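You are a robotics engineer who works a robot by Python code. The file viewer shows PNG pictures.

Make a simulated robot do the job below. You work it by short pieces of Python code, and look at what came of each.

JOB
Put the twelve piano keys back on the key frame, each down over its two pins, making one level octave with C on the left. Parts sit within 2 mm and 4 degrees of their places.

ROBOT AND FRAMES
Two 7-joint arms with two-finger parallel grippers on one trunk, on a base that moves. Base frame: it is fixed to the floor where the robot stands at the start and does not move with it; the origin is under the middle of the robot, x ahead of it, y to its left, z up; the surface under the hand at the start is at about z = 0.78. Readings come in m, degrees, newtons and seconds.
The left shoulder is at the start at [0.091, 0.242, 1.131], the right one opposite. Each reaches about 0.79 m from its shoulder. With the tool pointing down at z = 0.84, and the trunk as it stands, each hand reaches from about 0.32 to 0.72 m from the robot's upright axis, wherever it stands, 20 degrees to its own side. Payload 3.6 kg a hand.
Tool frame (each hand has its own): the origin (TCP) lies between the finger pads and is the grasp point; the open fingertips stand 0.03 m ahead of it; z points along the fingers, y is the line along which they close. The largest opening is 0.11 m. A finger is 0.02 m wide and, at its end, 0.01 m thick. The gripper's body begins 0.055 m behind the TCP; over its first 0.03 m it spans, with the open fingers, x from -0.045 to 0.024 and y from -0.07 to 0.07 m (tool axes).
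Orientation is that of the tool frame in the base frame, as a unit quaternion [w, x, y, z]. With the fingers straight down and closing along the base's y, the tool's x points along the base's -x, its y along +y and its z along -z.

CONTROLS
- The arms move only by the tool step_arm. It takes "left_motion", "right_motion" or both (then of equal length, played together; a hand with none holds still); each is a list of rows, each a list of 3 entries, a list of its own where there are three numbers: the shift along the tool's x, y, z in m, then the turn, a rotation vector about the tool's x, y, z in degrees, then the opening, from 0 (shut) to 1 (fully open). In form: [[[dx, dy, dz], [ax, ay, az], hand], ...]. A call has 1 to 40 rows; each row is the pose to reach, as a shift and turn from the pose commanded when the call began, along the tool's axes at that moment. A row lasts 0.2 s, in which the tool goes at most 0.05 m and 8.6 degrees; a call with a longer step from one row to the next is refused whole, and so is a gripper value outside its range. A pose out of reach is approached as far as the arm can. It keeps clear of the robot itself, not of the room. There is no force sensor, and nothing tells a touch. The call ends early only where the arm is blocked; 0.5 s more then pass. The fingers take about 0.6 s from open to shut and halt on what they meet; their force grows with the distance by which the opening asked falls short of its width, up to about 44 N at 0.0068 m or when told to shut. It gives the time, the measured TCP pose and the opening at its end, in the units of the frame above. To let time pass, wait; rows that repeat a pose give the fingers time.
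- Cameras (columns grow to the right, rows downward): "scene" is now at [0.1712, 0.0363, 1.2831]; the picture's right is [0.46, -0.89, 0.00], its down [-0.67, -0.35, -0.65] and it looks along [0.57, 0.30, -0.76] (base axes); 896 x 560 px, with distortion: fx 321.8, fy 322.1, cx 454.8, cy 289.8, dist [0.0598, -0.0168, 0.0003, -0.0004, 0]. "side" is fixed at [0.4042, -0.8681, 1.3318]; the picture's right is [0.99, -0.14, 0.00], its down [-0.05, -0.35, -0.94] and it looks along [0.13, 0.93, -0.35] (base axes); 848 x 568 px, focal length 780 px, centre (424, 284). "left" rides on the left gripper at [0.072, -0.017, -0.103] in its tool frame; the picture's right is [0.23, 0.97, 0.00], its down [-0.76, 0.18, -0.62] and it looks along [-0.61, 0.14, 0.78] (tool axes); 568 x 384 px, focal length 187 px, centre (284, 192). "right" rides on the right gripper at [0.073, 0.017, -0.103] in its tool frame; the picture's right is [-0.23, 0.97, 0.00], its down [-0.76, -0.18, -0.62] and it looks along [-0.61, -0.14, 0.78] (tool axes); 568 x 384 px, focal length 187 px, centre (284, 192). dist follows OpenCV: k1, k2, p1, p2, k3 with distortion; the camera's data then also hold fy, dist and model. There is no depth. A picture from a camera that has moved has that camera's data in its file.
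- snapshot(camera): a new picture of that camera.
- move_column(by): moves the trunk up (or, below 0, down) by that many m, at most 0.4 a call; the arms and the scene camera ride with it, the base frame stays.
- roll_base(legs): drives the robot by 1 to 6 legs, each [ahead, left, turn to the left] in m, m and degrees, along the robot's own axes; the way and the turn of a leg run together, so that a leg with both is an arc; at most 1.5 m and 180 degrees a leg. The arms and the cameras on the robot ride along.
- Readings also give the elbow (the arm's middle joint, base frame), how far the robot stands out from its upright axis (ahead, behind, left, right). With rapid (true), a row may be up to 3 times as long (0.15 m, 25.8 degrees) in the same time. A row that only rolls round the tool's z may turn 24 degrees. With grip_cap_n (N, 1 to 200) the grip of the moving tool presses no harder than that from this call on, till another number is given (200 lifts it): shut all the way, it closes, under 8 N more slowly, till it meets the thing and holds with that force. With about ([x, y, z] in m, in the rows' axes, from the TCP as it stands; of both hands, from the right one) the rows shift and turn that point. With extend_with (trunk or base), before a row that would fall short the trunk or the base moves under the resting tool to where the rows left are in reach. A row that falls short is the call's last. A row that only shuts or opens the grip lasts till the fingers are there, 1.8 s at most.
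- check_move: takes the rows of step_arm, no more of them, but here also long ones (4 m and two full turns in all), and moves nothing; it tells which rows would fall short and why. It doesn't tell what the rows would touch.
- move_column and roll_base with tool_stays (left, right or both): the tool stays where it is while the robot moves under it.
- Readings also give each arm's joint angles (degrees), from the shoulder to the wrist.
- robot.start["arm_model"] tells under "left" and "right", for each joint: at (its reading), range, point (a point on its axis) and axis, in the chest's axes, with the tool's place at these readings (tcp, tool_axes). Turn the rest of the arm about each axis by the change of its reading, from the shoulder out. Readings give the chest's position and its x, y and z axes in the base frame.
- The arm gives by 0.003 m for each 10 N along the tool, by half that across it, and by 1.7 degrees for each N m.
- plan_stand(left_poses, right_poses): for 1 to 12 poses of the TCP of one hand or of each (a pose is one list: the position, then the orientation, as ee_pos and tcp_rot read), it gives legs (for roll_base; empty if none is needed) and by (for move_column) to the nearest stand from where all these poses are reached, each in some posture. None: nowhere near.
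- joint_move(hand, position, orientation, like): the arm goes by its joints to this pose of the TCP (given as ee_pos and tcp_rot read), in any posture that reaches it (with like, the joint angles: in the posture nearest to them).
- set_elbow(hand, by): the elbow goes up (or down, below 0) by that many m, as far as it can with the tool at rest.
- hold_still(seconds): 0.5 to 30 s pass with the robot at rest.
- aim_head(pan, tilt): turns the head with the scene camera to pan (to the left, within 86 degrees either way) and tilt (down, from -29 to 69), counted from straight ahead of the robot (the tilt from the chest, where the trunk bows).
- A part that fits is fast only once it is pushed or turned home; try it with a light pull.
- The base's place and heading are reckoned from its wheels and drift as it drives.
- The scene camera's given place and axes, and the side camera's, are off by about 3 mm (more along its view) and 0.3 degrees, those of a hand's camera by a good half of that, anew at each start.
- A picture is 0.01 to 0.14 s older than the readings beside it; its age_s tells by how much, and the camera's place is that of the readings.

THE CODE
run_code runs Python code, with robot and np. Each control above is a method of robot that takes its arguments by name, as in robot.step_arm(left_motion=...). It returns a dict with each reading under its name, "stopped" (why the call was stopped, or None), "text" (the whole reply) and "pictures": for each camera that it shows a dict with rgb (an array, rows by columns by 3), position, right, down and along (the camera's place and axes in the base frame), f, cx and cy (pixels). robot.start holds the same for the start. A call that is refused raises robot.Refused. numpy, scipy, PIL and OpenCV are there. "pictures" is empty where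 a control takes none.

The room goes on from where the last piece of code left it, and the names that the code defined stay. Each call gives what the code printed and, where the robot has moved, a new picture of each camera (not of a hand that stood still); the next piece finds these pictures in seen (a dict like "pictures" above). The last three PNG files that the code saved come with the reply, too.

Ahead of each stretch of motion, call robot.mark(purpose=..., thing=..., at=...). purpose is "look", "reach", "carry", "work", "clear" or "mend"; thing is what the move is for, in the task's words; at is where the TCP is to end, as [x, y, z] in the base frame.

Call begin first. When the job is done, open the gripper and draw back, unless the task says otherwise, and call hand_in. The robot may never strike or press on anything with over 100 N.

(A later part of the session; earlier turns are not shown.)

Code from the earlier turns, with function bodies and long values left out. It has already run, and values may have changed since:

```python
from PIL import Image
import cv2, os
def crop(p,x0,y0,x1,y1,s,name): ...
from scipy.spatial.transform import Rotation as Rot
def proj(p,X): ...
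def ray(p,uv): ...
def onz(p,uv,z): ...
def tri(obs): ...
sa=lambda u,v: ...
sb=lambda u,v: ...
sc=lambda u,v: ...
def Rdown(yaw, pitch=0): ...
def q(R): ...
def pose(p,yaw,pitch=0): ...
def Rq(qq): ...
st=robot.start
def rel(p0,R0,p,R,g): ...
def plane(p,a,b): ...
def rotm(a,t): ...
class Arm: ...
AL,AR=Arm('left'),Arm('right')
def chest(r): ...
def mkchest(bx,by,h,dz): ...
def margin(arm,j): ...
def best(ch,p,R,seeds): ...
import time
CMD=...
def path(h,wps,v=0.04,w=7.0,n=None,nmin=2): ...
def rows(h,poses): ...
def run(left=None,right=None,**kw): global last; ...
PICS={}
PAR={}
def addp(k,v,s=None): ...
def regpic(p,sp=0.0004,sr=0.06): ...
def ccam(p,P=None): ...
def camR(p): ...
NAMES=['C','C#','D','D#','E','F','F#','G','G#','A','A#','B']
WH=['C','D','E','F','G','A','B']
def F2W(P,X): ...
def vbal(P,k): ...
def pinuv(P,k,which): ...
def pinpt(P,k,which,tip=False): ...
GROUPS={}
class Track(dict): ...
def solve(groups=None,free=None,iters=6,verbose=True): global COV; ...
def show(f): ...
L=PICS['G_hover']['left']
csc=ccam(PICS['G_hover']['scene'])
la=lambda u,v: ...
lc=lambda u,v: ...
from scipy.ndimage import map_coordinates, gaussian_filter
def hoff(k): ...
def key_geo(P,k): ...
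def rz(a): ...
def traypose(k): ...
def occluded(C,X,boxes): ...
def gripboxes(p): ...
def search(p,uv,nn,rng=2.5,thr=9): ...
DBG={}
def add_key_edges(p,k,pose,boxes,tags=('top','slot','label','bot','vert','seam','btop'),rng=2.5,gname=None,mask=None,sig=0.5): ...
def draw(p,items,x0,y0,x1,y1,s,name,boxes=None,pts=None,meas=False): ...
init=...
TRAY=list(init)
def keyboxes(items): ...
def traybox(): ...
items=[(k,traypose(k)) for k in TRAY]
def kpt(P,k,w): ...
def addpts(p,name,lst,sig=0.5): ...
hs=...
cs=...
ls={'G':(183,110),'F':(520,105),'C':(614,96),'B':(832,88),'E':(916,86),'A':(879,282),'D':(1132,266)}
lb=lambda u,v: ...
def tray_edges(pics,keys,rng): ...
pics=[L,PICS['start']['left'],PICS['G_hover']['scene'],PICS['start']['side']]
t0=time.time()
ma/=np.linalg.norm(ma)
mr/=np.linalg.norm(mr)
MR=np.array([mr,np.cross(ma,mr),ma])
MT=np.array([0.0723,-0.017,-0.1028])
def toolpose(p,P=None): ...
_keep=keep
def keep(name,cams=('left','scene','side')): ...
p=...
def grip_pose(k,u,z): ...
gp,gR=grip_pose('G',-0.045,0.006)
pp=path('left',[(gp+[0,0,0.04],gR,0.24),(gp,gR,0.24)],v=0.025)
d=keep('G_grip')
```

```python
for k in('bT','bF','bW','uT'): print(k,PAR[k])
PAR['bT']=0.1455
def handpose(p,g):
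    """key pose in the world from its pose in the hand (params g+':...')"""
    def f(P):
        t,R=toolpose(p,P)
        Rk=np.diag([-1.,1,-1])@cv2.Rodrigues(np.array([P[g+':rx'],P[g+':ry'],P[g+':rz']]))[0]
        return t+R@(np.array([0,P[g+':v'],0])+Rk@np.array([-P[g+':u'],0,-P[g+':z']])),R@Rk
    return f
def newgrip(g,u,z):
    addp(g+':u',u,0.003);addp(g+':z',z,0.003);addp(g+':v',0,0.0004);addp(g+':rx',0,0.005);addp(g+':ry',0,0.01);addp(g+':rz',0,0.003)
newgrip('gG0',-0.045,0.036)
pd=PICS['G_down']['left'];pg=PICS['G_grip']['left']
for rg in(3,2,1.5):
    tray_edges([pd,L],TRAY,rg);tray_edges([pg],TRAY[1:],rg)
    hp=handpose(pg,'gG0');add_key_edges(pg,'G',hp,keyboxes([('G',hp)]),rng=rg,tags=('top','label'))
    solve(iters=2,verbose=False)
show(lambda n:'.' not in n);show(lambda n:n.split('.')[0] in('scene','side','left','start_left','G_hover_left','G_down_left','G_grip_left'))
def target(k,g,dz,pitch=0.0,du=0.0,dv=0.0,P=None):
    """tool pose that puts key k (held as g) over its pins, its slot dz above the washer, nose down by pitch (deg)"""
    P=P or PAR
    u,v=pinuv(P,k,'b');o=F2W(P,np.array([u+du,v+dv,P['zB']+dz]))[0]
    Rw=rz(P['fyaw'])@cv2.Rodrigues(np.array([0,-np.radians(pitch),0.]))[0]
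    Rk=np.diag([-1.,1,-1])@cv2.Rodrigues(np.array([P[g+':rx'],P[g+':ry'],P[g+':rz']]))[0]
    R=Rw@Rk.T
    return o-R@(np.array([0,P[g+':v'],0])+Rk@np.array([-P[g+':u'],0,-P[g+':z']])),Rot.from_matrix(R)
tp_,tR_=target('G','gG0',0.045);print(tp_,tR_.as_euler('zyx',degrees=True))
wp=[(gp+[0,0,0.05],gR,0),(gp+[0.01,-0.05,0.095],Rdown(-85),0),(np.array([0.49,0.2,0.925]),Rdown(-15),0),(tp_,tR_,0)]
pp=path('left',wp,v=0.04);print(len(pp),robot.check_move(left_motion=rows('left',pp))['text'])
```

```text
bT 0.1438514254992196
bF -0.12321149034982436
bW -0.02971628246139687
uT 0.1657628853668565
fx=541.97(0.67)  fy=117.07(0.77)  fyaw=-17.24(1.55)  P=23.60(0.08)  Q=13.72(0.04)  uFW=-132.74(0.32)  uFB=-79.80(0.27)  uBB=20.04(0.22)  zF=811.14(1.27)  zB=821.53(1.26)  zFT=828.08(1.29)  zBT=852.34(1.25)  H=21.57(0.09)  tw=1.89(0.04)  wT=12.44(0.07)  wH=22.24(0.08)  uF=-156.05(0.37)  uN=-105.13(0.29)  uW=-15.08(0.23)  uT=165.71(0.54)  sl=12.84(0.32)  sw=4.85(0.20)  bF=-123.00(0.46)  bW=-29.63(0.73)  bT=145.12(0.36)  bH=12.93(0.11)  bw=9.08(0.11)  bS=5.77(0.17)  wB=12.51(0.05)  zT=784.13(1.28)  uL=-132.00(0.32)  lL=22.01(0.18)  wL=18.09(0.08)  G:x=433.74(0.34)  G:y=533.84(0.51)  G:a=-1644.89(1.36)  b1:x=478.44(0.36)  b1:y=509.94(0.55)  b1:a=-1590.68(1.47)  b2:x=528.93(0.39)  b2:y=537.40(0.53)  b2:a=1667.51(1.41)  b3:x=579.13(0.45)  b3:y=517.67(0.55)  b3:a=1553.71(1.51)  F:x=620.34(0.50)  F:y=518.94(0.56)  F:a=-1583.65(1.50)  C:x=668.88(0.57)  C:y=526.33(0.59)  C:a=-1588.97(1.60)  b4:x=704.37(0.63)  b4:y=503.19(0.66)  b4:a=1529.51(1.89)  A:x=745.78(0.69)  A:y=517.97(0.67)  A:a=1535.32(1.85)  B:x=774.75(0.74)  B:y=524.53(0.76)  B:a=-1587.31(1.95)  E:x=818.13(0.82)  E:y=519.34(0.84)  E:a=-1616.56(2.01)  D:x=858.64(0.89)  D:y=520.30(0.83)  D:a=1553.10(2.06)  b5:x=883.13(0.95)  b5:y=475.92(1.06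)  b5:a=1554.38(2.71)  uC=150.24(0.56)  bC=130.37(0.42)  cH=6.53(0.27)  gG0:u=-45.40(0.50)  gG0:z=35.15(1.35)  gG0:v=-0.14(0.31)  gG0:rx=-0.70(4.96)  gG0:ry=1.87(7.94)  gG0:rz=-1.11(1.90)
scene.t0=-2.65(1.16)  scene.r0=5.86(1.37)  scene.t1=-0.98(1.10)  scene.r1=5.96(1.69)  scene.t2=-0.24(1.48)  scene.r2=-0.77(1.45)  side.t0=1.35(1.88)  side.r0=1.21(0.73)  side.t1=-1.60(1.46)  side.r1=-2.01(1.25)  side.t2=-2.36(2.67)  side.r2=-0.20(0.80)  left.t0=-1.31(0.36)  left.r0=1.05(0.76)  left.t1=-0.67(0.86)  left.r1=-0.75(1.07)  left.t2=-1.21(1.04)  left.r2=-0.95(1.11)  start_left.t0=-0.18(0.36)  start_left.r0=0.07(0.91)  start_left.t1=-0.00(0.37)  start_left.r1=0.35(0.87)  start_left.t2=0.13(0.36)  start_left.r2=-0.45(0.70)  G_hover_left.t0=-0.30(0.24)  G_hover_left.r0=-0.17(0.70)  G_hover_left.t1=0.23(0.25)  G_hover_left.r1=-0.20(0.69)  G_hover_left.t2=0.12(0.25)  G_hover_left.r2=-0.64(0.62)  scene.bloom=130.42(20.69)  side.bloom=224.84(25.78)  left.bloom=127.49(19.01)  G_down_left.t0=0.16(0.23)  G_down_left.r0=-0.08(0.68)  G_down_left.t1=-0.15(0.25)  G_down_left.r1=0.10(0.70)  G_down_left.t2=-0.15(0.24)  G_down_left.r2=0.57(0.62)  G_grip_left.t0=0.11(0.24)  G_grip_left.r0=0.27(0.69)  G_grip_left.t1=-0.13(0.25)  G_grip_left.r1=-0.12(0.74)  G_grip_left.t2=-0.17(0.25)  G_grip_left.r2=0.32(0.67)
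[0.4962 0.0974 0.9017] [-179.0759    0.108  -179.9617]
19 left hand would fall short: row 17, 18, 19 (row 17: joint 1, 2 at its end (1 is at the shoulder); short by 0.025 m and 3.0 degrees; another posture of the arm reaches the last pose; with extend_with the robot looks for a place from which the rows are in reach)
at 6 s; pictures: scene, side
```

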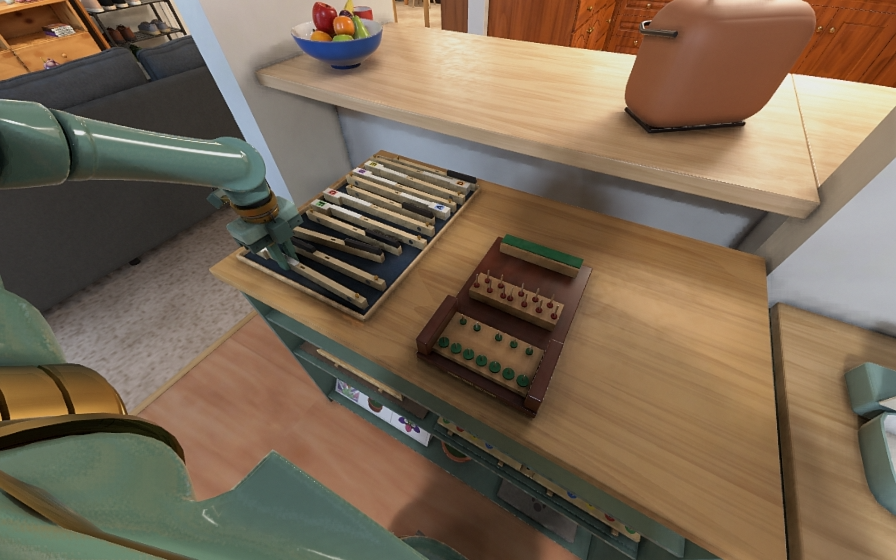

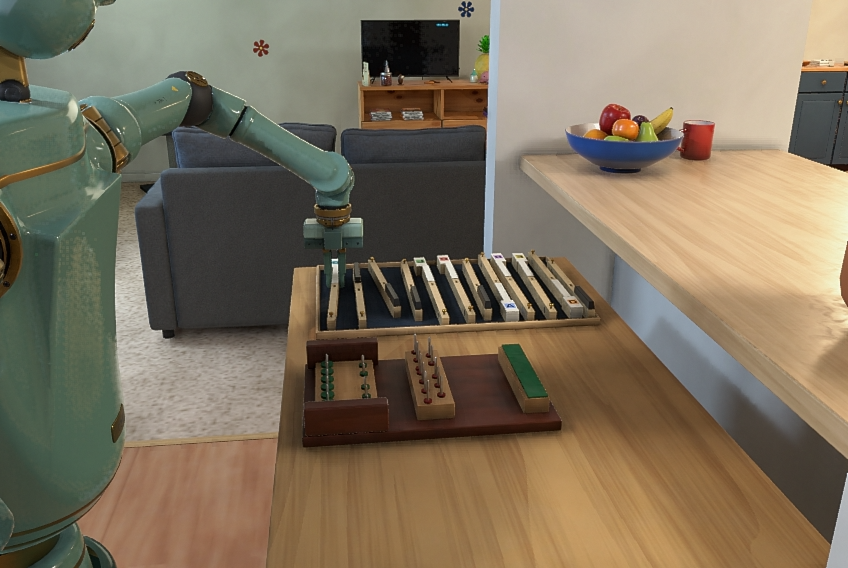

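```python
ch=chest(last)
j0=np.array(last['left_joint angles'])
pl=gp+[0.0,-0.03,0.13];Rl=Rdown(-90)
jl=j0
for f in np.linspace(0,1,8)[1:]: jl,e=AL.ik(jl,ch,gp+(pl-gp)*f,Rl.as_matrix())
print('lifted',np.round(jl),e)
for tz in (0.95,):
  for sd in ([90,25,-80,90,120,-115,90],[100,40,-90,90,120,-105,90],[110,45,-100,90,120,-100,90]):
    j1,e=AL.ik(sd,ch,np.array([0.496,0.11,tz]),tR_.as_matrix());print('end',np.round(j1),e,AL.fk(j1,ch)[2][3])
    for f in np.linspace(0,1,9):
        t,R,P_,_=AL.fk(jl+(j1-jl)*f,ch);print('   ',t,'tail',t+R@[-0.21,0,0.036],'head',t+R@[0.11,0,0.036],'tilt',round(np.degrees(np.arccos(-R[2,2])),1))
```

```text
lifted [-18. 102.  20.  91. 130. -96. -56.] 6.522415486236698e-06
end [  98.   30.  -84.  101.  127. -117.  109.] 1.8705453596803447e-06 [0.375  0.372  1.1165]
    [0.4372 0.5488 0.9502] tail [0.4372 0.3388 0.9142] head [0.4372 0.6588 0.9142] tilt 0.0
    [0.4092 0.5493 0.9168] tail [0.4907 0.353  0.902 ] head [0.3662 0.6461 0.87  ] tilt 6.3
    [0.4042 0.5157 0.8786] tail [0.543  0.3541 0.8796] head [0.3308 0.5873 0.8248] tilt 13.9
    [0.4201 0.4549 0.8508] tail [0.5923 0.3296 0.8533] head [0.3279 0.5011 0.7982] tilt 20.9
    [0.447  0.377  0.8429] tail [0.6356 0.2784 0.833 ] head [0.3439 0.4053 0.7987] tilt 25.6
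    [0.4728 0.2935 0.8561] tail [0.6677 0.2125 0.8266] head [0.3637 0.3124 0.8224] tilt 26.6
    [0.4892 0.2155 0.8837] tail [0.6869 0.1516 0.8363] head [0.3773 0.2295 0.858 ] tilt 22.7
    [0.4951 0.1523 0.917 ] tail [0.6977 0.1136 0.8636] head [0.3826 0.1613 0.8917] tilt 13.6
    [0.496 0.11  0.95 ] tail [0.706  0.1066 0.9144] head [0.3861 0.1118 0.9138] tilt 0.1
end [ 105.   30.  -92.  101.  127. -108.  104.] 6.718455979493536e-06 [0.3746 0.3728 1.1457]
    [0.4372 0.5488 0.9502] tail [0.4372 0.3388 0.9142] head [0.4372 0.6588 0.9142] tilt 0.0
    [0.4108 0.548  0.9159] tail [0.4929 0.3519 0.9036] head [0.3681 0.6443 0.8679] tilt 6.8
    [0.4086 0.5112 0.8772] tail [0.5477 0.35   0.8839] head [0.3361 0.5816 0.8206] tilt 14.9
    [0.4275 0.4459 0.8505] tail [0.5997 0.3208 0.861 ] head [0.3367 0.4905 0.7943] tilt 22.4
    [0.4557 0.3634 0.8454] tail [0.6441 0.2638 0.8445] head [0.354  0.3905 0.7972] tilt 27.4
    [0.4801 0.277  0.8614] tail [0.6747 0.193  0.84  ] head [0.372  0.2957 0.8242] tilt 28.3
    [0.4928 0.1995 0.8898] tail [0.6902 0.131  0.8481] head [0.3816 0.2145 0.8615] tilt 24.0
    [0.4953 0.1416 0.9208] tail [0.6977 0.099  0.8698] head [0.3831 0.1518 0.8944] tilt 14.4
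    [0.496 0.11  0.95 ] tail [0.706  0.1066 0.9144] head [0.3861 0.1118 0.9138] tilt 0.1
end [ 110.   29. -100.  101.  127. -100.  101.] 5.8096651459422785e-05 [0.3732 0.3704 1.1711]
    [0.4372 0.5488 0.9502] tail [0.4372 0.3388 0.9142] head [0.4372 0.6588 0.9142] tilt 0.0
    [0.4119 0.5466 0.9147] tail [0.4947 0.3505 0.905 ] head [0.3694 0.6423 0.8654] tilt 7.4
    [0.4123 0.5063 0.8753] tail [0.5516 0.3456 0.8875] head [0.3406 0.5753 0.8162] tilt 16.1
    [0.4338 0.4362 0.8498] tail [0.6055 0.3114 0.8678] head [0.3442 0.4791 0.7903] tilt 24.1
    [0.4629 0.3491 0.8475] tail [0.6505 0.2483 0.8544] head [0.3625 0.375  0.7961] tilt 29.4
    [0.4854 0.2599 0.866 ] tail [0.6791 0.1725 0.8517] head [0.3783 0.2787 0.8261] tilt 30.2
    [0.4945 0.1834 0.8949] tail [0.691  0.1098 0.8578] head [0.3839 0.1995 0.8648] tilt 25.5
    [0.4944 0.1311 0.9236] tail [0.6963 0.0843 0.8742] head [0.3825 0.1426 0.8964] tilt 15.2
    [0.496 0.11  0.95 ] tail [0.706  0.1067 0.9144] head [0.386  0.1118 0.9138] tilt 0.1
at 6 s; pictures: none, as the robot has not moved
```

```python
res=[]
for pl in ([0.437,0.55,0.95],[0.42,0.55,0.96],[0.40,0.53,0.96],[0.437,0.56,0.98]):
    pl=np.array(pl);jl=j0
    for f in np.linspace(0,1,8)[1:]: jl,e=AL.ik(jl,ch,gp+(pl-gp)*f,Rl.as_matrix())
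    for pe,ye in (([0.44,0.47,0.97],-75),([0.43,0.50,0.97],-80),([0.45,0.42,0.97],-65)):
        for a in (40,60,80,100):
            j1,e=AL.ik([a,75,10-a,100,130,-110,-30],ch,np.array(pe),Rdown(ye).as_matrix())
            lo=9;ti=0
            for f in np.linspace(0,1,11):
                t,R,P_,_=AL.fk(jl+(j1-jl)*f,ch);lo=min(lo,(t+R@[-0.21,0,0.036])[2],(t+R@[0.11,0,0.036])[2]);ti=max(ti,np.degrees(np.arccos(min(1,-R[2,2]))))
            res.append((round(lo,3),round(ti,1),pl,np.round(jl),pe,ye,np.round(j1),round(e,4)))
for r_ in sorted(res,key=lambda a:-a[0])[:24]: print(*r_)
```

```text
0.924 2.6 [0.437 0.56  0.98 ] [ -14.  103.   20.   88.  134. -102.  -56.] [0.43, 0.5, 0.97] -80 [  53.   81.  -30.  101.  131. -129.  -18.] 0.0
0.922 2.6 [0.437 0.56  0.98 ] [ -14.  103.   20.   88.  134. -102.  -56.] [0.43, 0.5, 0.97] -80 [  68.   84.  -48.  101.  131. -123.  -22.] 0.0
0.921 1.1 [0.4  0.53 0.96] [  -7.   87.   25.  102.  129. -119.  -39.] [0.43, 0.5, 0.97] -80 [  53.   81.  -30.  101.  131. -129.  -18.] 0.0
0.92 1.3 [0.4  0.53 0.96] [  -7.   87.   25.  102.  129. -119.  -39.] [0.43, 0.5, 0.97] -80 [  68.   84.  -48.  101.  131. -123.  -22.] 0.0
0.919 1.9 [0.42 0.55 0.96] [ -10.   96.   19.   94.  129. -106.  -50.] [0.43, 0.5, 0.97] -80 [  53.   81.  -30.  101.  131. -129.  -18.] 0.0
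0.918 2.0 [0.42 0.55 0.96] [ -10.   96.   19.   94.  129. -106.  -50.] [0.43, 0.5, 0.97] -80 [  68.   84.  -48.  101.  131. -123.  -22.] 0.0
0.918 1.5 [0.4  0.53 0.96] [  -7.   87.   25.  102.  129. -119.  -39.] [0.43, 0.5, 0.97] -80 [  86.   85.  -68.  101.  130. -119.  -24.] 0.0
0.917 3.2 [0.437 0.56  0.98 ] [ -14.  103.   20.   88.  134. -102.  -56.] [0.43, 0.5, 0.97] -80 [  86.   85.  -68.  101.  130. -119.  -24.] 0.0
0.916 1.9 [0.4  0.53 0.96] [  -7.   87.   25.  102.  129. -119.  -39.] [0.43, 0.5, 0.97] -80 [ 105.   85.  -89.  101.  130. -116.  -25.] 0.0002
0.916 4.1 [0.437 0.56  0.98 ] [ -14.  103.   20.   88.  134. -102.  -56.] [0.44, 0.47, 0.97] -75 [  58.   77.  -34.  103.  133. -132.   -6.] 0.0001
0.915 2.1 [0.4  0.53 0.96] [  -7.   87.   25.  102.  129. -119.  -39.] [0.44, 0.47, 0.97] -75 [  58.   77.  -34.  103.  133. -132.   -6.] 0.0001
0.914 2.8 [0.437 0.55  0.95 ] [-18. 102.  20.  91. 130. -96. -56.] [0.43, 0.5, 0.97] -80 [  53.   81.  -30.  101.  131. -129.  -18.] 0.0
0.914 2.4 [0.42 0.55 0.96] [ -10.   96.   19.   94.  129. -106.  -50.] [0.43, 0.5, 0.97] -80 [  86.   85.  -68.  101.  130. -119.  -24.] 0.0
0.914 2.2 [0.4  0.53 0.96] [  -7.   87.   25.  102.  129. -119.  -39.] [0.44, 0.47, 0.97] -75 [  71.   80.  -50.  103.  131. -125.  -10.] 0.0
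0.914 4.0 [0.437 0.56  0.98 ] [ -14.  103.   20.   88.  134. -102.  -56.] [0.44, 0.47, 0.97] -75 [  71.   80.  -50.  103.  131. -125.  -10.] 0.0
0.913 2.7 [0.437 0.55  0.95 ] [-18. 102.  20.  91. 130. -96. -56.] [0.43, 0.5, 0.97] -80 [  68.   84.  -48.  101.  131. -123.  -22.] 0.0
0.912 3.2 [0.42 0.55 0.96] [ -10.   96.   19.   94.  129. -106.  -50.] [0.44, 0.47, 0.97] -75 [  58.   77.  -34.  103.  133. -132.   -6.] 0.0001
0.912 2.6 [0.4  0.53 0.96] [  -7.   87.   25.  102.  129. -119.  -39.] [0.44, 0.47, 0.97] -75 [  88.   82.  -69.  103.  131. -120.  -13.] 0.0
0.91 3.2 [0.42 0.55 0.96] [ -10.   96.   19.   94.  129. -106.  -50.] [0.44, 0.47, 0.97] -75 [  71.   80.  -50.  103.  131. -125.  -10.] 0.0
0.91 3.1 [0.42 0.55 0.96] [ -10.   96.   19.   94.  129. -106.  -50.] [0.43, 0.5, 0.97] -80 [ 105.   85.  -89.  101.  130. -116.  -25.] 0.0002
0.91 4.1 [0.437 0.56  0.98 ] [ -14.  103.   20.   88.  134. -102.  -56.] [0.43, 0.5, 0.97] -80 [ 105.   85.  -89.  101.  130. -116.  -25.] 0.0002
0.909 3.2 [0.4  0.53 0.96] [  -7.   87.   25.  102.  129. -119.  -39.] [0.44, 0.47, 0.97] -75 [ 106.   82.  -90.  103.  130. -116.  -15.] 0.0001
0.909 4.5 [0.437 0.56  0.98 ] [ -14.  103.   20.   88.  134. -102.  -56.] [0.44, 0.47, 0.97] -75 [  88.   82.  -69.  103.  131. -120.  -13.] 0.0
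0.908 3.3 [0.437 0.55  0.95 ] [-18. 102.  20.  91. 130. -96. -56.] [0.43, 0.5, 0.97] -80 [  86.   85.  -68.  101.  130. -119.  -24.] 0.0
at 6 s; pictures: none, as the robot has not moved
```

```python
robot.mark(purpose='carry',thing='G key',at=list(map(float,tp_)))
run(path('left',[(gp+[0,0,0.045],gR,0),(np.array([0.42,0.55,0.96]),Rdown(-90),0)],v=0.035))
pe=np.array([0.44,0.47,0.97]);Re=Rdown(-75)
r=robot.joint_move(hand='left',position=list(map(float,pe)),orientation=q(Re),like=[71,80,-50,103,131,-125,-10]);print(r['text']);last=r
CMD['left']=(pe,Re,0)
pp=path('left',[(np.array([0.49,0.2,0.935]),Rdown(-15),0),(tp_,tR_,0)],v=0.04);c=robot.check_move(left_motion=rows('left',pp))['text'];print(c)
if c.startswith('every') and not r['stopped']:
    run(pp);d=keep('G_over')
    crop(d['left'],134,0,434,260,4,'a.png');crop(d['scene'],400,220,600,430,5,'b.png');crop(d['side'],290,280,580,450,4,'c.png')
```

```text
t 7.3 L [0.419  0.5515 0.9595] err mm [-1.   1.5 -0.5] deg [ 0.08 -0.08 -0.16] w 0.012 j [-14.6, 94.1, 25.3, 94.1, 128.1, -108.0, -49.7]
time_s: 10.4
left_ee_pos: [0.441, 0.4706, 0.9713]
left_tcp_rot: [0.0, 0.61, 0.793, -0.002]
left_width: 0.012
left_joint angles: [-8.4, 105.9, 19.7, 104.5, 135.3, -101.3, -24.3]
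left_elbow: [0.1614, 0.5409, 1.1855]
right_ee_pos: [0.2015, -0.5198, 0.899]
right_tcp_rot: [0.0, 0.382, 0.924, -0.002]
right_width: 0.1099
right_joint angles: [127.7, 134.6, -102.6, 132.4, 129.7, -133.2, 92.3]
right_elbow: [-0.0771, -0.4841, 1.0164]
trunk travel left (down, up): [-0.248, 0.515]
robot x, y, heading: [0.0021, -0.0024, 0.2]
stands out: [0.501, 0.27, 0.608, 0.579]
chest position: [0.0816, 0.0006, 1.1095]
chest axes: [[0.9743, 0.0, -0.2254], [0.0, 1.0, 0.0], [0.2254, 0.0, 0.9743]]
head pan, tilt: [27.7, 49.5]
left hand would fall short: row 12, 13, 14 (row 12: joint 1, 2 at its end (1 is at the shoulder); short by 0.009 m and 1.0 degrees; another posture of the arm reaches the last pose; with extend_with the robot looks for a place from which the rows are in reach)
at 10 s; pictures: scene, left, side
```

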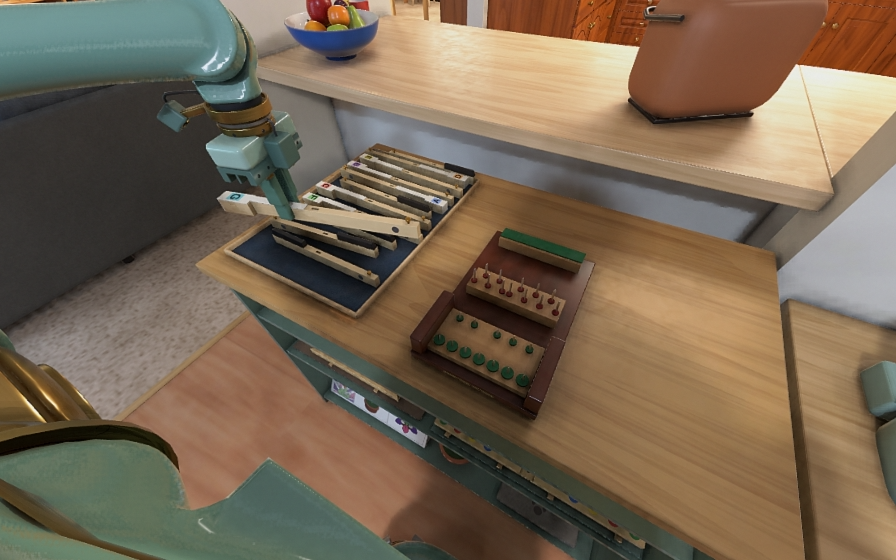

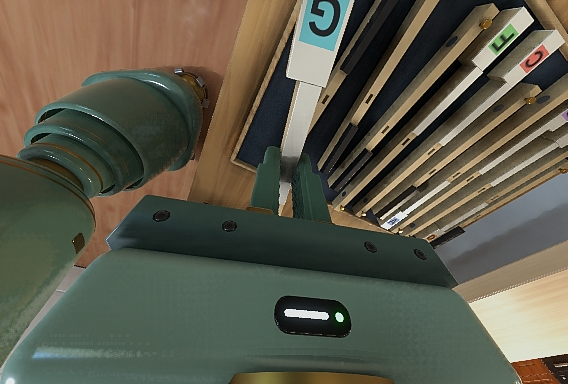

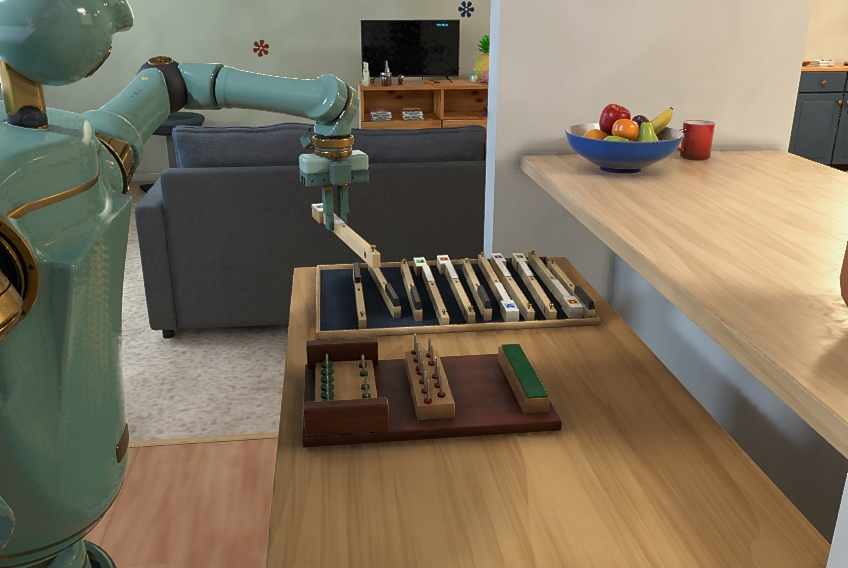

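```python
ch=chest(last);jl=np.array(last['left_joint angles']);print(AL.fk(jl,ch)[0])
for pe,ye in (([0.47,0.36,1.0],-50),([0.48,0.30,1.02],-40),([0.49,0.2,1.03],-20),([0.496,0.11,1.02],0),([0.496,0.11,0.97],0)):
    for a in (80,100,120,140):
        j1,e=AL.ik([a,50,5-a,100,130,-110,30],ch,np.array(pe),Rdown(ye).as_matrix())
        lo=9;ti=0;lt=9
        for f in np.linspace(0,1,21):
            t,R,P_,_=AL.fk(jl+(j1-jl)*f,ch)
            for X in(t+R@[-0.21,0,0.036],t+R@[0.11,0,0.036]):
                if X[2]<lo: lo=X[2];w=X
            lt=min(lt,t[2]);ti=max(ti,np.degrees(np.arccos(min(1,-R[2,2]))))
        print(pe,np.round(j1),round(e,4),'low',w,'tcp',round(lt,3),'tilt',round(ti))
p0,R0,_=CMD['left']
for wp in ([([0.49,0.2,0.935],-15),(tp_,-1)],[([0.40,0.53,0.90],-75),([0.49,0.3,0.90],-30),(tp_,-1)],[([0.40,0.53,0.90],-75),([0.49,0.3,0.90],-30),(tp_,-1),(tp_-[0,0,0.05],-1),([0.62,0.565,0.9],-90),([0.62,0.565,0.82],-90)],[([0.38,0.50,0.91],-60),([0.49,0.3,0.90],-30),(tp_,-1)]):
    print(robot.check_move(left_motion=[rel(p0,R0,p,Rdown(y),0) for p,y in wp])['text'])
```

```text
[0.4407 0.4704 0.9707]
[0.47, 0.36, 1.0] [ 103.   68.  -74.  109.  144. -133.   40.] 0.0002 low [0.3476 0.522  0.8962] tcp 0.946 tilt 12
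[0.47, 0.36, 1.0] [ 118.   69.  -92.  109.  142. -123.   33.] 0.0001 low [0.3547 0.5131 0.8871] tcp 0.941 tilt 13
[0.47, 0.36, 1.0] [ 133.   68. -111.  109.  140. -114.   27.] 0.0 low [0.3583 0.5111 0.8751] tcp 0.933 tilt 16
[0.47, 0.36, 1.0] [ 146.   65. -128.  109.  140. -105.   21.] 0.0 low [0.3687 0.489  0.8604] tcp 0.924 tilt 19
[0.48, 0.3, 1.02] [ 110.   59.  -80.  109.  147. -132.   59.] 0.0 low [0.3457 0.4896 0.8876] tcp 0.941 tilt 17
[0.48, 0.3, 1.02] [ 122.   60.  -95.  109.  145. -121.   51.] 0.0 low [0.3503 0.4959 0.8792] tcp 0.937 tilt 19
[0.48, 0.3, 1.02] [ 135.   58. -112.  109.  144. -111.   43.] 0.0 low [0.3598 0.4793 0.8678] tcp 0.931 tilt 22
[0.48, 0.3, 1.02] [ 147.   55. -127.  109.  144. -100.   36.] 0.0 low [0.3701 0.4552 0.8549] tcp 0.923 tilt 26
[0.49, 0.2, 1.03] [ 116.   44.  -86.  106.  146. -124.   87.] 0.0001 low [0.3439 0.4646 0.8692] tcp 0.926 tilt 25
[0.49, 0.2, 1.03] [ 127.   44.  -99.  106.  145. -113.   78.] 0.0 low [0.353  0.4516 0.8626] tcp 0.924 tilt 27
[0.49, 0.2, 1.03] [ 137.   42. -113.  106.  146. -101.   69.] 0.0 low [0.3626 0.4314 0.8545] tcp 0.921 tilt 31
[0.49, 0.2, 1.03] [ 147.   37. -126.  106.  148.  -91.   61.] 0.0 low [0.3653 0.4381 0.8459] tcp 0.917 tilt 36
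[0.496, 0.11, 1.02] [ 119.   30.  -91.  100.  143. -116.  109.] 0.0 low [0.3513 0.4142 0.8517] tcp 0.906 tilt 32
[0.496, 0.11, 1.02] [ 128.   29. -103.  100.  144. -104.  101.] 0.0 low [0.3538 0.4319 0.8473] tcp 0.907 tilt 35
[0.496, 0.11, 1.02] [ 137.   26. -115.  100.  147.  -92.   92.] 0.0 low [0.3626 0.41   0.842 ] tcp 0.907 tilt 40
[0.496, 0.11, 1.02] [ 146.   21. -127.  100.  152.  -82.   82.] 0.0 low [0.363  0.4258 0.8372] tcp 0.907 tilt 45
[0.496, 0.11, 0.97] [ 111.   30.  -91.  103.  135. -112.  109.] 0.0 low [0.3438 0.4198 0.8364] tcp 0.885 tilt 29
[0.496, 0.11, 0.97] [ 121.   30. -103.  103.  135. -100.  101.] 0.0 low [0.3537 0.4003 0.8329] tcp 0.888 tilt 33
[0.496, 0.11, 0.97] [ 131.   26. -116.  103.  138.  -88.   93.] 0.0 low [0.3568 0.4124 0.8289] tcp 0.89 tilt 38
[0.496, 0.11, 0.97] [ 139.   22. -127.  103.  143.  -77.   84.] 0.0001 low [0.3647 0.3847 0.824 ] tcp 0.891 tilt 43
left hand would fall short: row 2 (row 2: joint 1, 2 at its end (1 is at the shoulder); short by 0.035 m and 4.0 degrees; another posture of the arm reaches the last pose; with extend_with the robot looks for a place from which the rows are in reach)
every row is in reach
left hand would fall short: row 5, 6 (row 5: the arm is stretched; short by 0.011 m and 2.0 degrees; the last pose is in reach with the trunk moved by -0.15 m; with extend_with the robot looks for a place from which the rows are in reach)
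every row is in reach
at 10 s; pictures: scene, side
```

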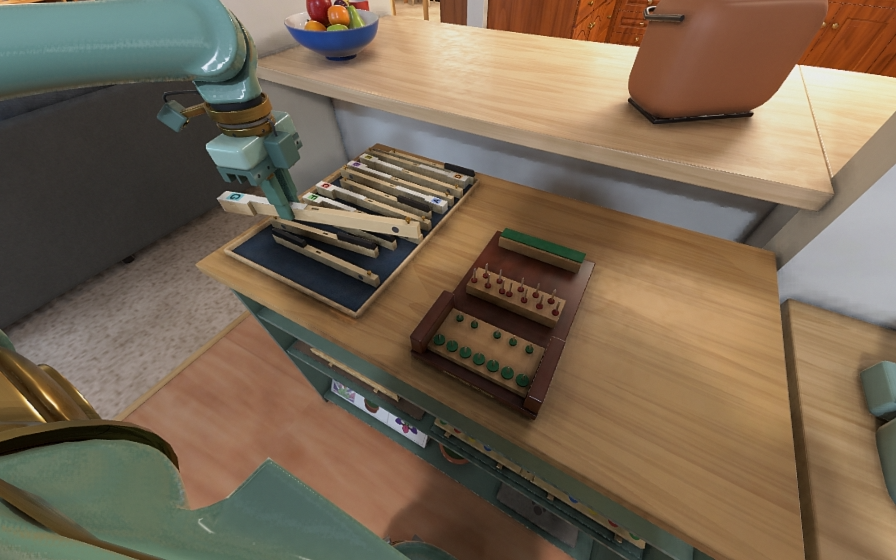

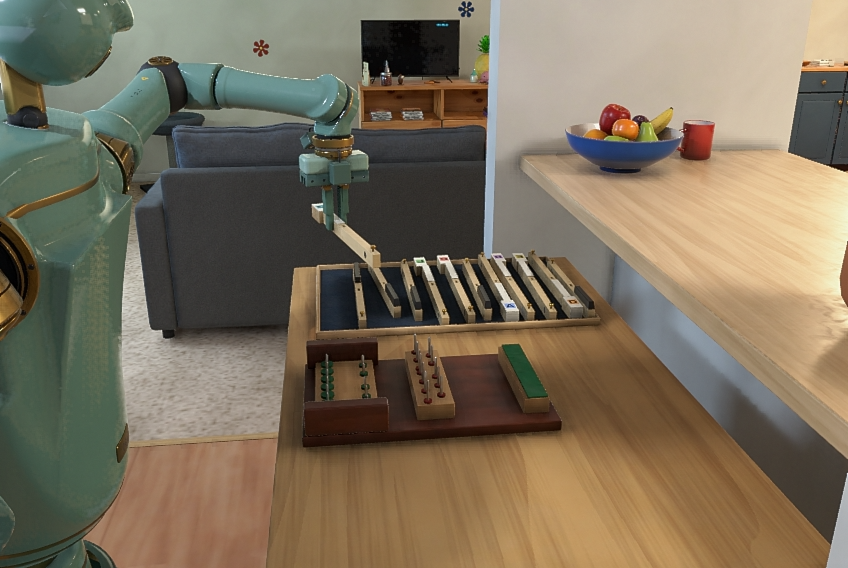

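```python
for w1 in ([0.43,0.43,0.90],[0.42,0.45,0.90],[0.41,0.46,0.905],[0.40,0.47,0.91],[0.39,0.46,0.91],[0.38,0.44,0.91]):
    wp=[(np.array(w1),Rdown(-60),0),(np.array([0.47,0.25,0.915]),Rdown(-20),0),(tp_,tR_,0)]
    pp=path('left',wp,v=0.04)
    ext=pp+[(np.array([0.58,0.0,0.9]),tR_,0)]
    print(w1,len(pp),robot.check_move(left_motion=rows('left',ext))['text'][:130])
```

```text
[0.43, 0.43, 0.9] 14 left hand would fall short: row 12, 13, 14, 15 (row 12: joint 1, 2 at its end (1 is at the shoulder); short by 0.006 m and 1.0 deg
[0.42, 0.45, 0.9] 14 left hand would fall short: row 12, 13, 14, 15 (row 12: joint 1, 2 at its end (1 is at the shoulder); short by 0.007 m and 1.0 deg
[0.41, 0.46, 0.905] 16 left hand would fall short: row 14, 15, 16, 17 (row 14: joint 1, 2 at its end (1 is at the shoulder); short by 0.013 m and 1.0 deg
[0.4, 0.47, 0.91] 18 left hand would fall short: row 16, 17, 18, 19 (row 16: joint 1, 2 at its end (1 is at the shoulder); short by 0.017 m and 2.0 deg
[0.39, 0.46, 0.91] 16 left hand would fall short: row 14, 15, 16, 17 (row 14: joint 1, 2 at its end (1 is at the shoulder); short by 0.013 m and 1.0 deg
[0.38, 0.44, 0.91] 14 left hand would fall short: row 12, 13, 14, 15 (row 12: joint 1, 2 at its end (1 is at the shoulder); short by 0.007 m and 1.0 deg
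at 10 s; pictures: scene, side
```

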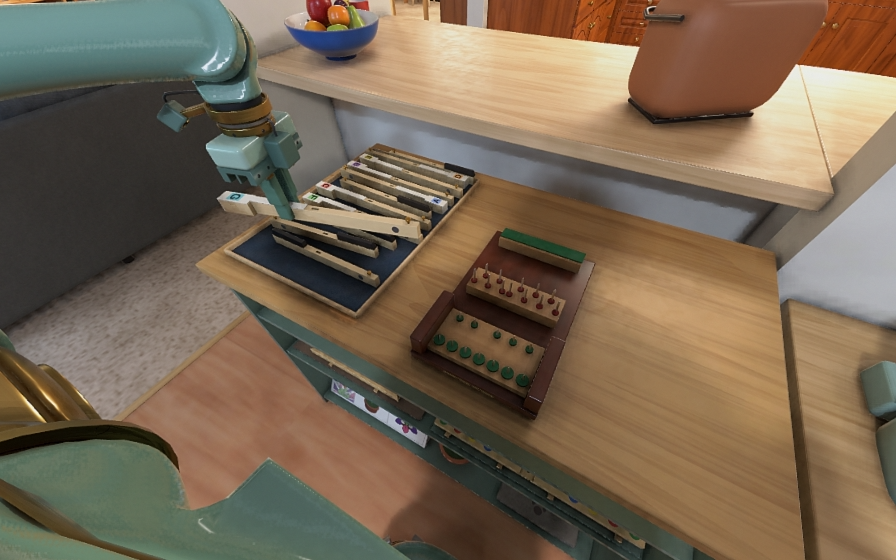

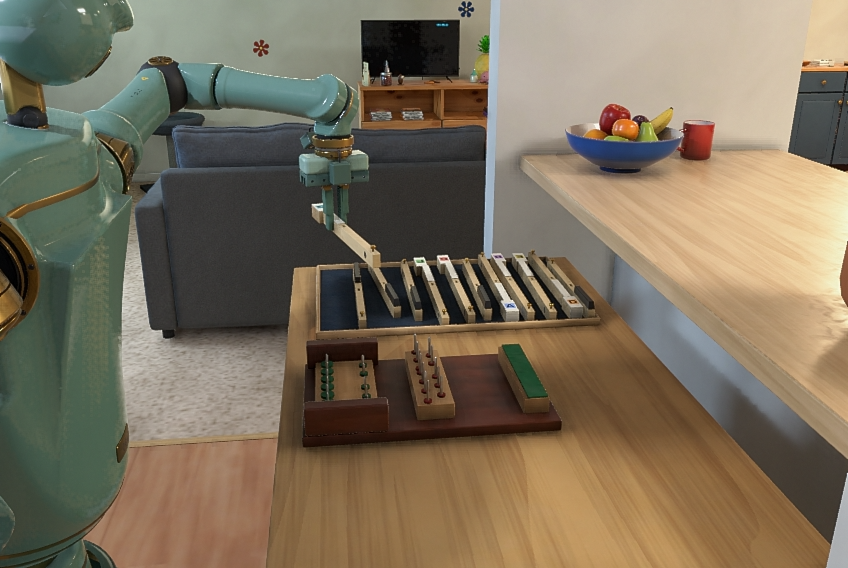

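```python
for pe,ye in (([0.48,0.27,1.02],-35),([0.49,0.2,1.03],-20),([0.49,0.17,1.03],-15)):
    pp=path('left',[(np.array(pe),Rdown(ye),0)],v=0.02,w=4)
    print(pe,robot.check_move(left_motion=rows('left',pp))['text'][:170])
j1,e=AL.ik([125,44,-97,106,145,-113,78],ch,np.array([0.49,0.2,1.03]),Rdown(-20).as_matrix())
for f in np.linspace(0,1,9):
    t,R,P_,_=AL.fk(jl+(j1-jl)*f,ch);print('   ',t,'tail',t+R@[-0.21,0,0.036],'head',t+R@[0.11,0,0.036],'tilt',round(np.degrees(np.arccos(-R[2,2])),1))
```

```text
[0.48, 0.27, 1.02] every row is in reach
[0.49, 0.2, 1.03] every row is in reach
[0.49, 0.17, 1.03] every row is in reach
    [0.4407 0.4704 0.9707] tail [0.4948 0.2675 0.935 ] head [0.4123 0.5767 0.9345] tilt 0.2
    [0.4227 0.4795 0.9563] tail [0.5332 0.2977 0.9447] head [0.3659 0.5681 0.908 ] tilt 7.1
    [0.4215 0.4599 0.937 ] tail [0.5679 0.3054 0.9462] head [0.3468 0.5268 0.8792] tilt 15.0
    [0.4352 0.4176 0.925 ] tail [0.6011 0.2853 0.9445] head [0.3498 0.4663 0.864 ] tilt 22.1
    [0.4556 0.3614 0.9275] tail [0.6304 0.2409 0.9455] head [0.3635 0.4    0.869 ] tilt 26.5
    [0.4734 0.302  0.9441] tail [0.6513 0.1849 0.9509] head [0.377  0.3388 0.8916] tilt 26.8
    [0.4837 0.2499 0.9694] tail [0.6634 0.1359 0.9587] head [0.3847 0.2894 0.9243] tilt 22.3
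    [0.4878 0.214  0.9983] tail [0.673  0.1127 0.9697] head [0.3867 0.2553 0.9598] tilt 13.1
    [0.49   0.2    1.0301] tail [0.6873 0.1282 0.9941] head [0.3866 0.2376 0.994 ] tilt 0.0
at 10 s; pictures: scene, side
```

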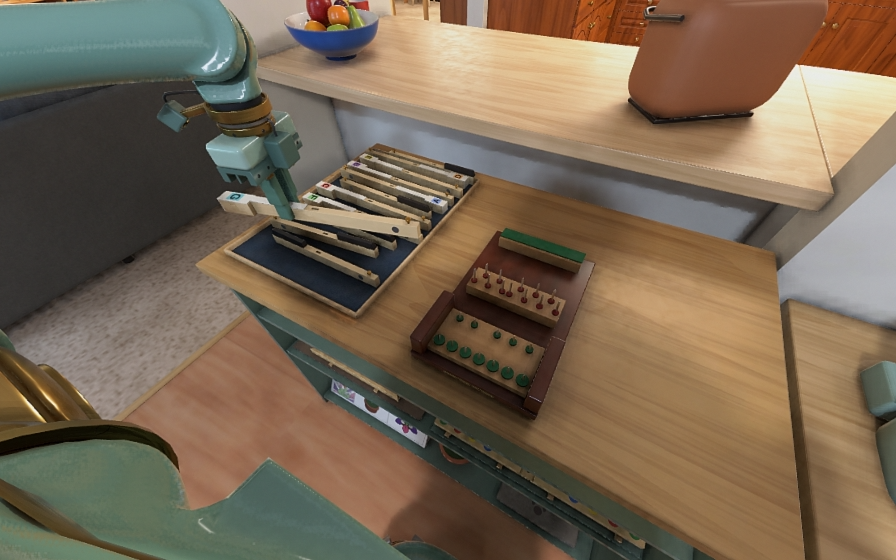

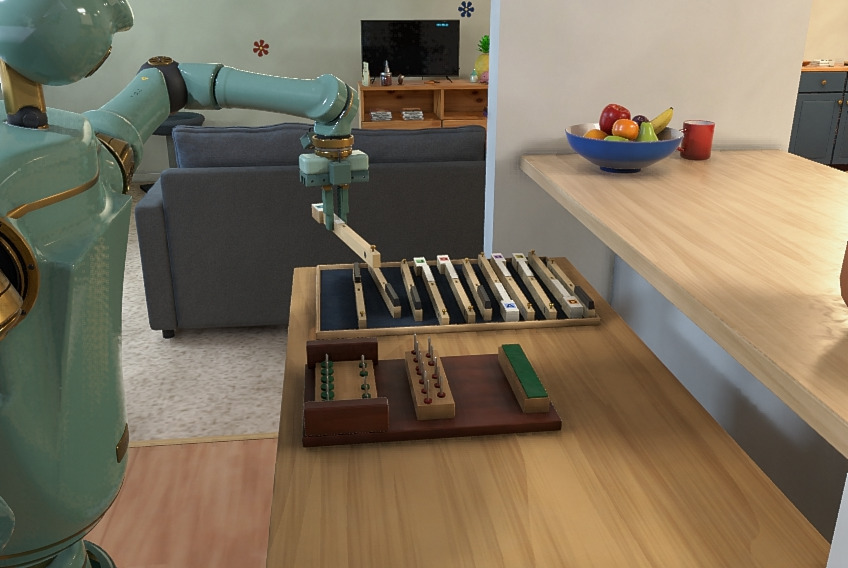

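```python
robot.mark(purpose='carry',thing='G key',at=list(map(float,tp_)))
pe=np.array([0.495,0.115,1.03]);Re=Rdown(-3)
r=robot.joint_move(hand='left',position=list(map(float,pe)),orientation=q(Re),like=[119,30,-91,100,143,-116,107]);print(r['text']);last=r
CMD['left']=(pe,Re,0);keep('G_high')
pp=path('left',[(tp_,tR_,0)],v=0.035);c=robot.check_move(left_motion=rows('left',pp))['text'];print(c)
if c.startswith('every') and not r['stopped']:
    run(pp);d=keep('G_over')
    crop(d['left'],134,0,434,260,4,'a.png');crop(d['scene'],400,220,600,430,5,'b.png');crop(d['side'],290,280,580,450,4,'c.png')
```

```text
Traceback (most recent call last):
  File "code21", line 4, in <module>
    r=robot.joint_move(hand='left',position=list(map(float,pe)),orientation=q(Re),like=[119,30,-91,100,143,-116,107]);print(r['text']);last=r
Refused: it found no way there; nothing moved
at 10 s; pictures: scene, side
```

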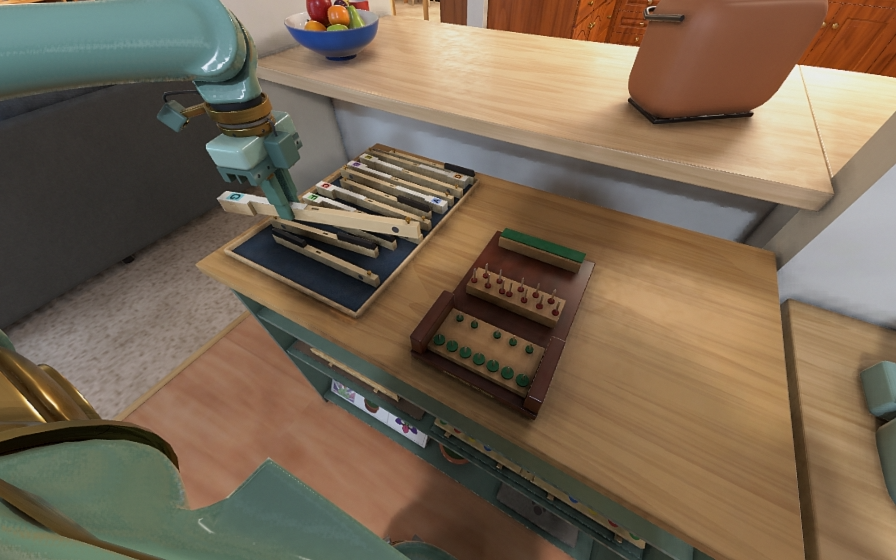

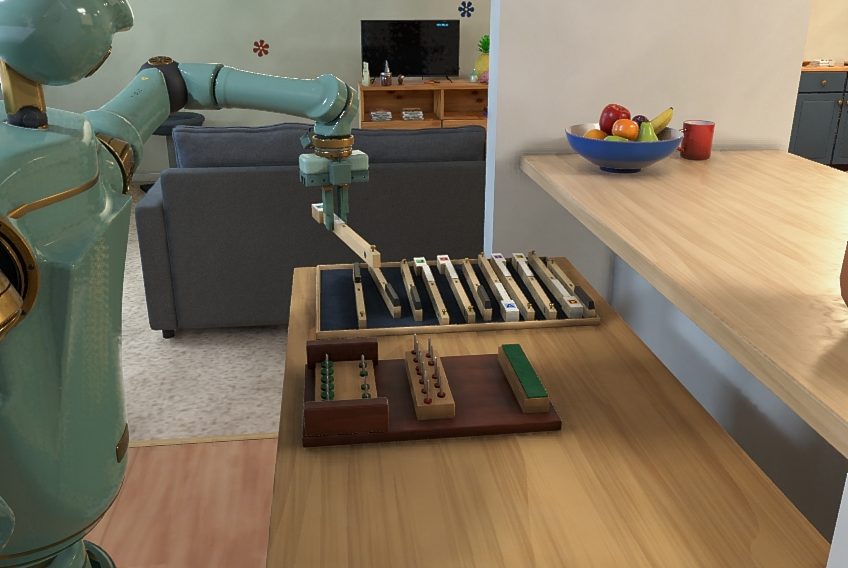

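```python
robot.mark(purpose='carry',thing='G key',at=list(map(float,tp_)))
pe=np.array([0.48,0.28,1.02]);Re=Rdown(-37)
j1,e=AL.ik([112,57,-82,109,147,-130,60],ch,pe,Re.as_matrix());print(j1)
r=robot.joint_move(hand='left',position=list(map(float,pe)),orientation=q(Re),like=list(map(float,j1)));print(r['text']);last=r
CMD['left']=(pe,Re,0);keep('G_high')
pp=path('left',[(tp_+[0,0.03,0.035],Rdown(-5),0),(tp_,tR_,0)],v=0.04);c=robot.check_move(left_motion=rows('left',pp))['text'];print(c)
if c.startswith('every') and not r['stopped'] and r['left_joint angles'][0]>30:
    run(pp);d=keep('G_over')
    crop(d['left'],134,0,434,260,4,'a.png');crop(d['scene'],400,220,600,430,5,'b.png');crop(d['side'],290,280,580,450,4,'c.png')
```

```text
[ 112.5034   57.066   -82.4856  109.2297  146.5618 -128.9941   63.0071]
Traceback (most recent call last):
  File "code22", line 5, in <module>
    r=robot.joint_move(hand='left',position=list(map(float,pe)),orientation=q(Re),like=list(map(float,j1)));print(r['text']);last=r
Refused: it found no way there; nothing moved
at 10 s; pictures: scene, side
```

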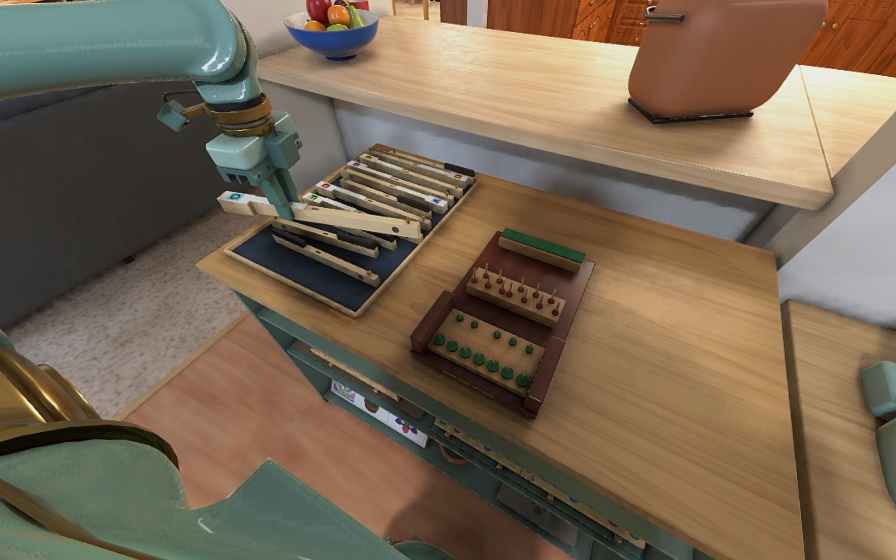

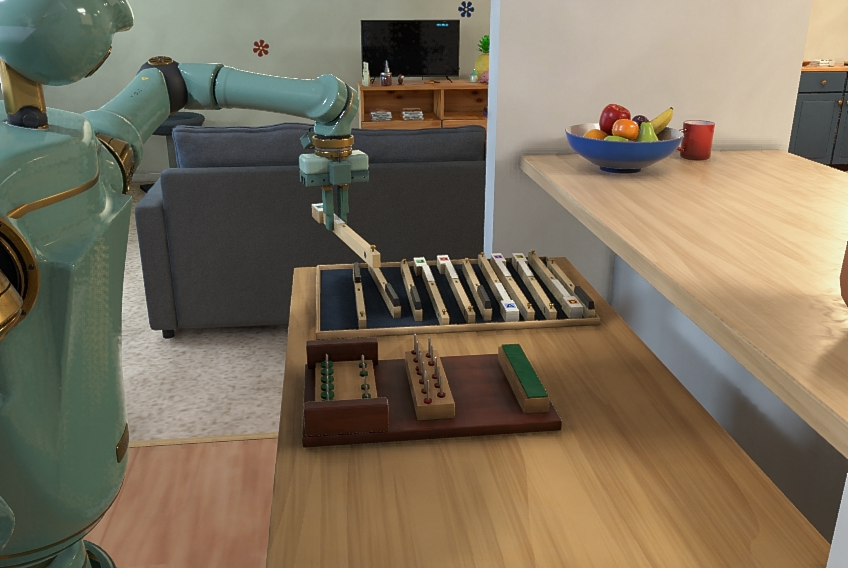

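```python
for w1,y1 in (([0.38,0.50,0.91],-60),([0.40,0.53,0.90],-75),([0.40,0.50,0.90],-60),([0.36,0.48,0.91],-55),([0.36,0.50,0.90],-55),([0.37,0.53,0.91],-60),([0.34,0.45,0.90],-45),([0.34,0.5,0.92],-45)):
    wp=[(np.array(w1),Rdown(y1),0),(np.array([0.47,0.28,0.91]),Rdown(-20),0),(tp_,tR_,0)]
    pp=path('left',wp,v=0.04)
    ext=pp+[(np.array([0.58,0.0,0.9]),tR_,0)]
    print(w1,len(pp),robot.check_move(left_motion=rows('left',ext))['text'][:130])
```

```text
[0.38, 0.5, 0.91] 19 left hand would fall short: row 17, 18, 19, 20 (row 17: joint 1, 2 at its end (1 is at the shoulder); short by 0.016 m and 1.0 deg
[0.4, 0.53, 0.9] 23 every row is in reach
[0.4, 0.5, 0.9] 19 every row is in reach
[0.36, 0.48, 0.91] 20 left hand would fall short: row 18, 19, 20, 21 (row 18: joint 1, 2 at its end (1 is at the shoulder); short by 0.019 m and 1.0 deg
[0.36, 0.5, 0.9] 20 left hand would fall short: row 18, 19, 20, 21 (row 18: joint 1, 2 at its end (1 is at the shoulder); short by 0.018 m and 1.0 deg
[0.37, 0.53, 0.91] 21 left hand would fall short: row 19, 20, 21, 22 (row 19: joint 1, 2 at its end (1 is at the shoulder); short by 0.019 m and 2.0 deg
[0.34, 0.45, 0.9] 20 every row is in reach
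[0.34, 0.5, 0.92] 23 left hand would fall short: row 20, 21, 22, 23, 24 (row 20: joint 1, 2 at its end (1 is at the shoulder); short by 0.005 m and 0.0
at 10 s; pictures: scene, side
```

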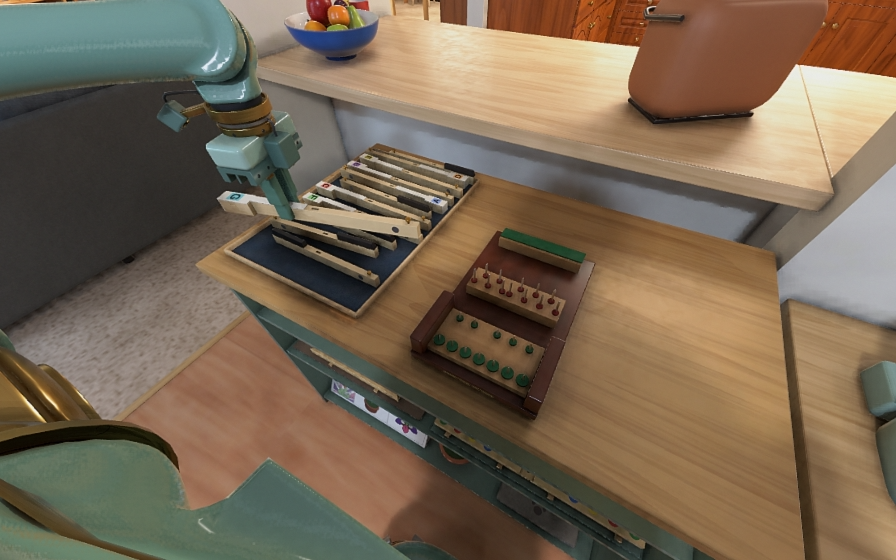

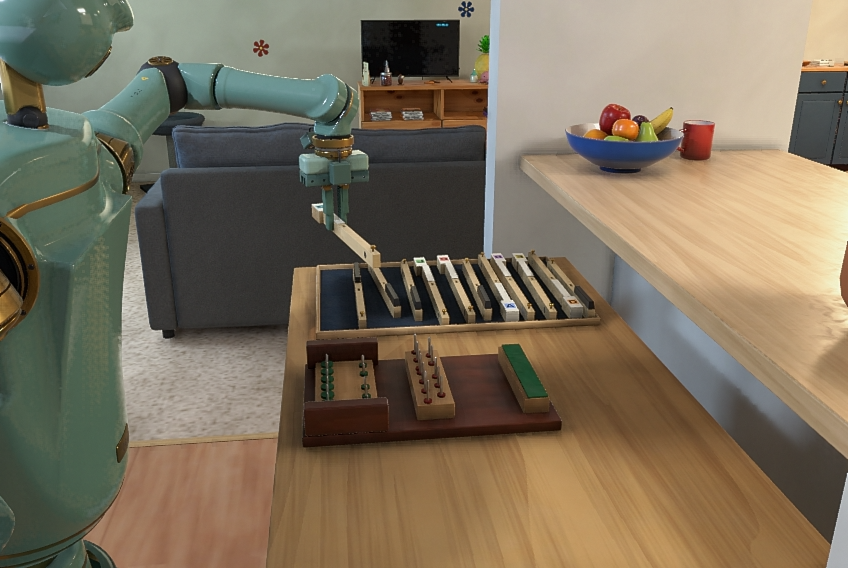

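```python
wp=[(np.array([0.4,0.5,0.9]),Rdown(-60),0),(np.array([0.47,0.28,0.91]),Rdown(-20),0),(tp_,tR_,0)]
pp=path('left',wp,v=0.04);c=robot.check_move(left_motion=rows('left',pp))['text'];print(c)
robot.mark(purpose='carry',thing='G key',at=list(map(float,tp_)))
if c.startswith('every'):
    r=run(pp);print(r['text']);d=keep('G_over')
    crop(d['left'],134,0,434,260,4,'a.png');crop(d['scene'],400,220,600,430,5,'b.png');crop(d['side'],290,280,580,450,4,'c.png')
```

```text
every row is in reach
t 15.2 L [0.4961 0.0969 0.9001] err mm [-0.1 -0.5 -1.6] deg [-0.04  0.34 -0.11] w 0.012 j [83.0, 25.5, -67.5, 102.4, 125.5, -135.5, 120.7]
time_s: 15.2
left_ee_pos: [0.4961, 0.0969, 0.9001]
left_tcp_rot: [-0.002, 0.009, 1.0, 0.0]
left_width: 0.012
left_joint angles: [83.0, 25.5, -67.5, 102.4, 125.5, -135.5, 120.7]
left_elbow: [0.3799, 0.3504, 1.0156]
right_ee_pos: [0.2016, -0.5199, 0.8988]
right_tcp_rot: [0.0, 0.382, 0.924, -0.002]
right_width: 0.1099
right_joint angles: [127.7, 134.6, -102.7, 132.4, 129.7, -133.2, 92.3]
right_elbow: [-0.0771, -0.4841, 1.0164]
left joints allow a turn about the tool's z of: [310.0, -100.0]
trunk travel left (down, up): [-0.223, 0.54]
robot x, y, heading: [0.0021, -0.0024, 0.2]
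stands out: [0.556, 0.27, 0.42, 0.579]
chest position: [0.0817, 0.0004, 1.1097]
chest axes: [[0.9743, 0.0, -0.2253], [0.0, 1.0, 0.0002], [0.2253, -0.0002, 0.9743]]
head pan, tilt: [27.7, 49.5]
G_over cam-tool minus cmd: mm [ 0.83  2.18 -2.4 ] deg [-0.    0.36 -0.16]
at 15 s; pictures: scene, left, side, a.png, b.png, c.png
```

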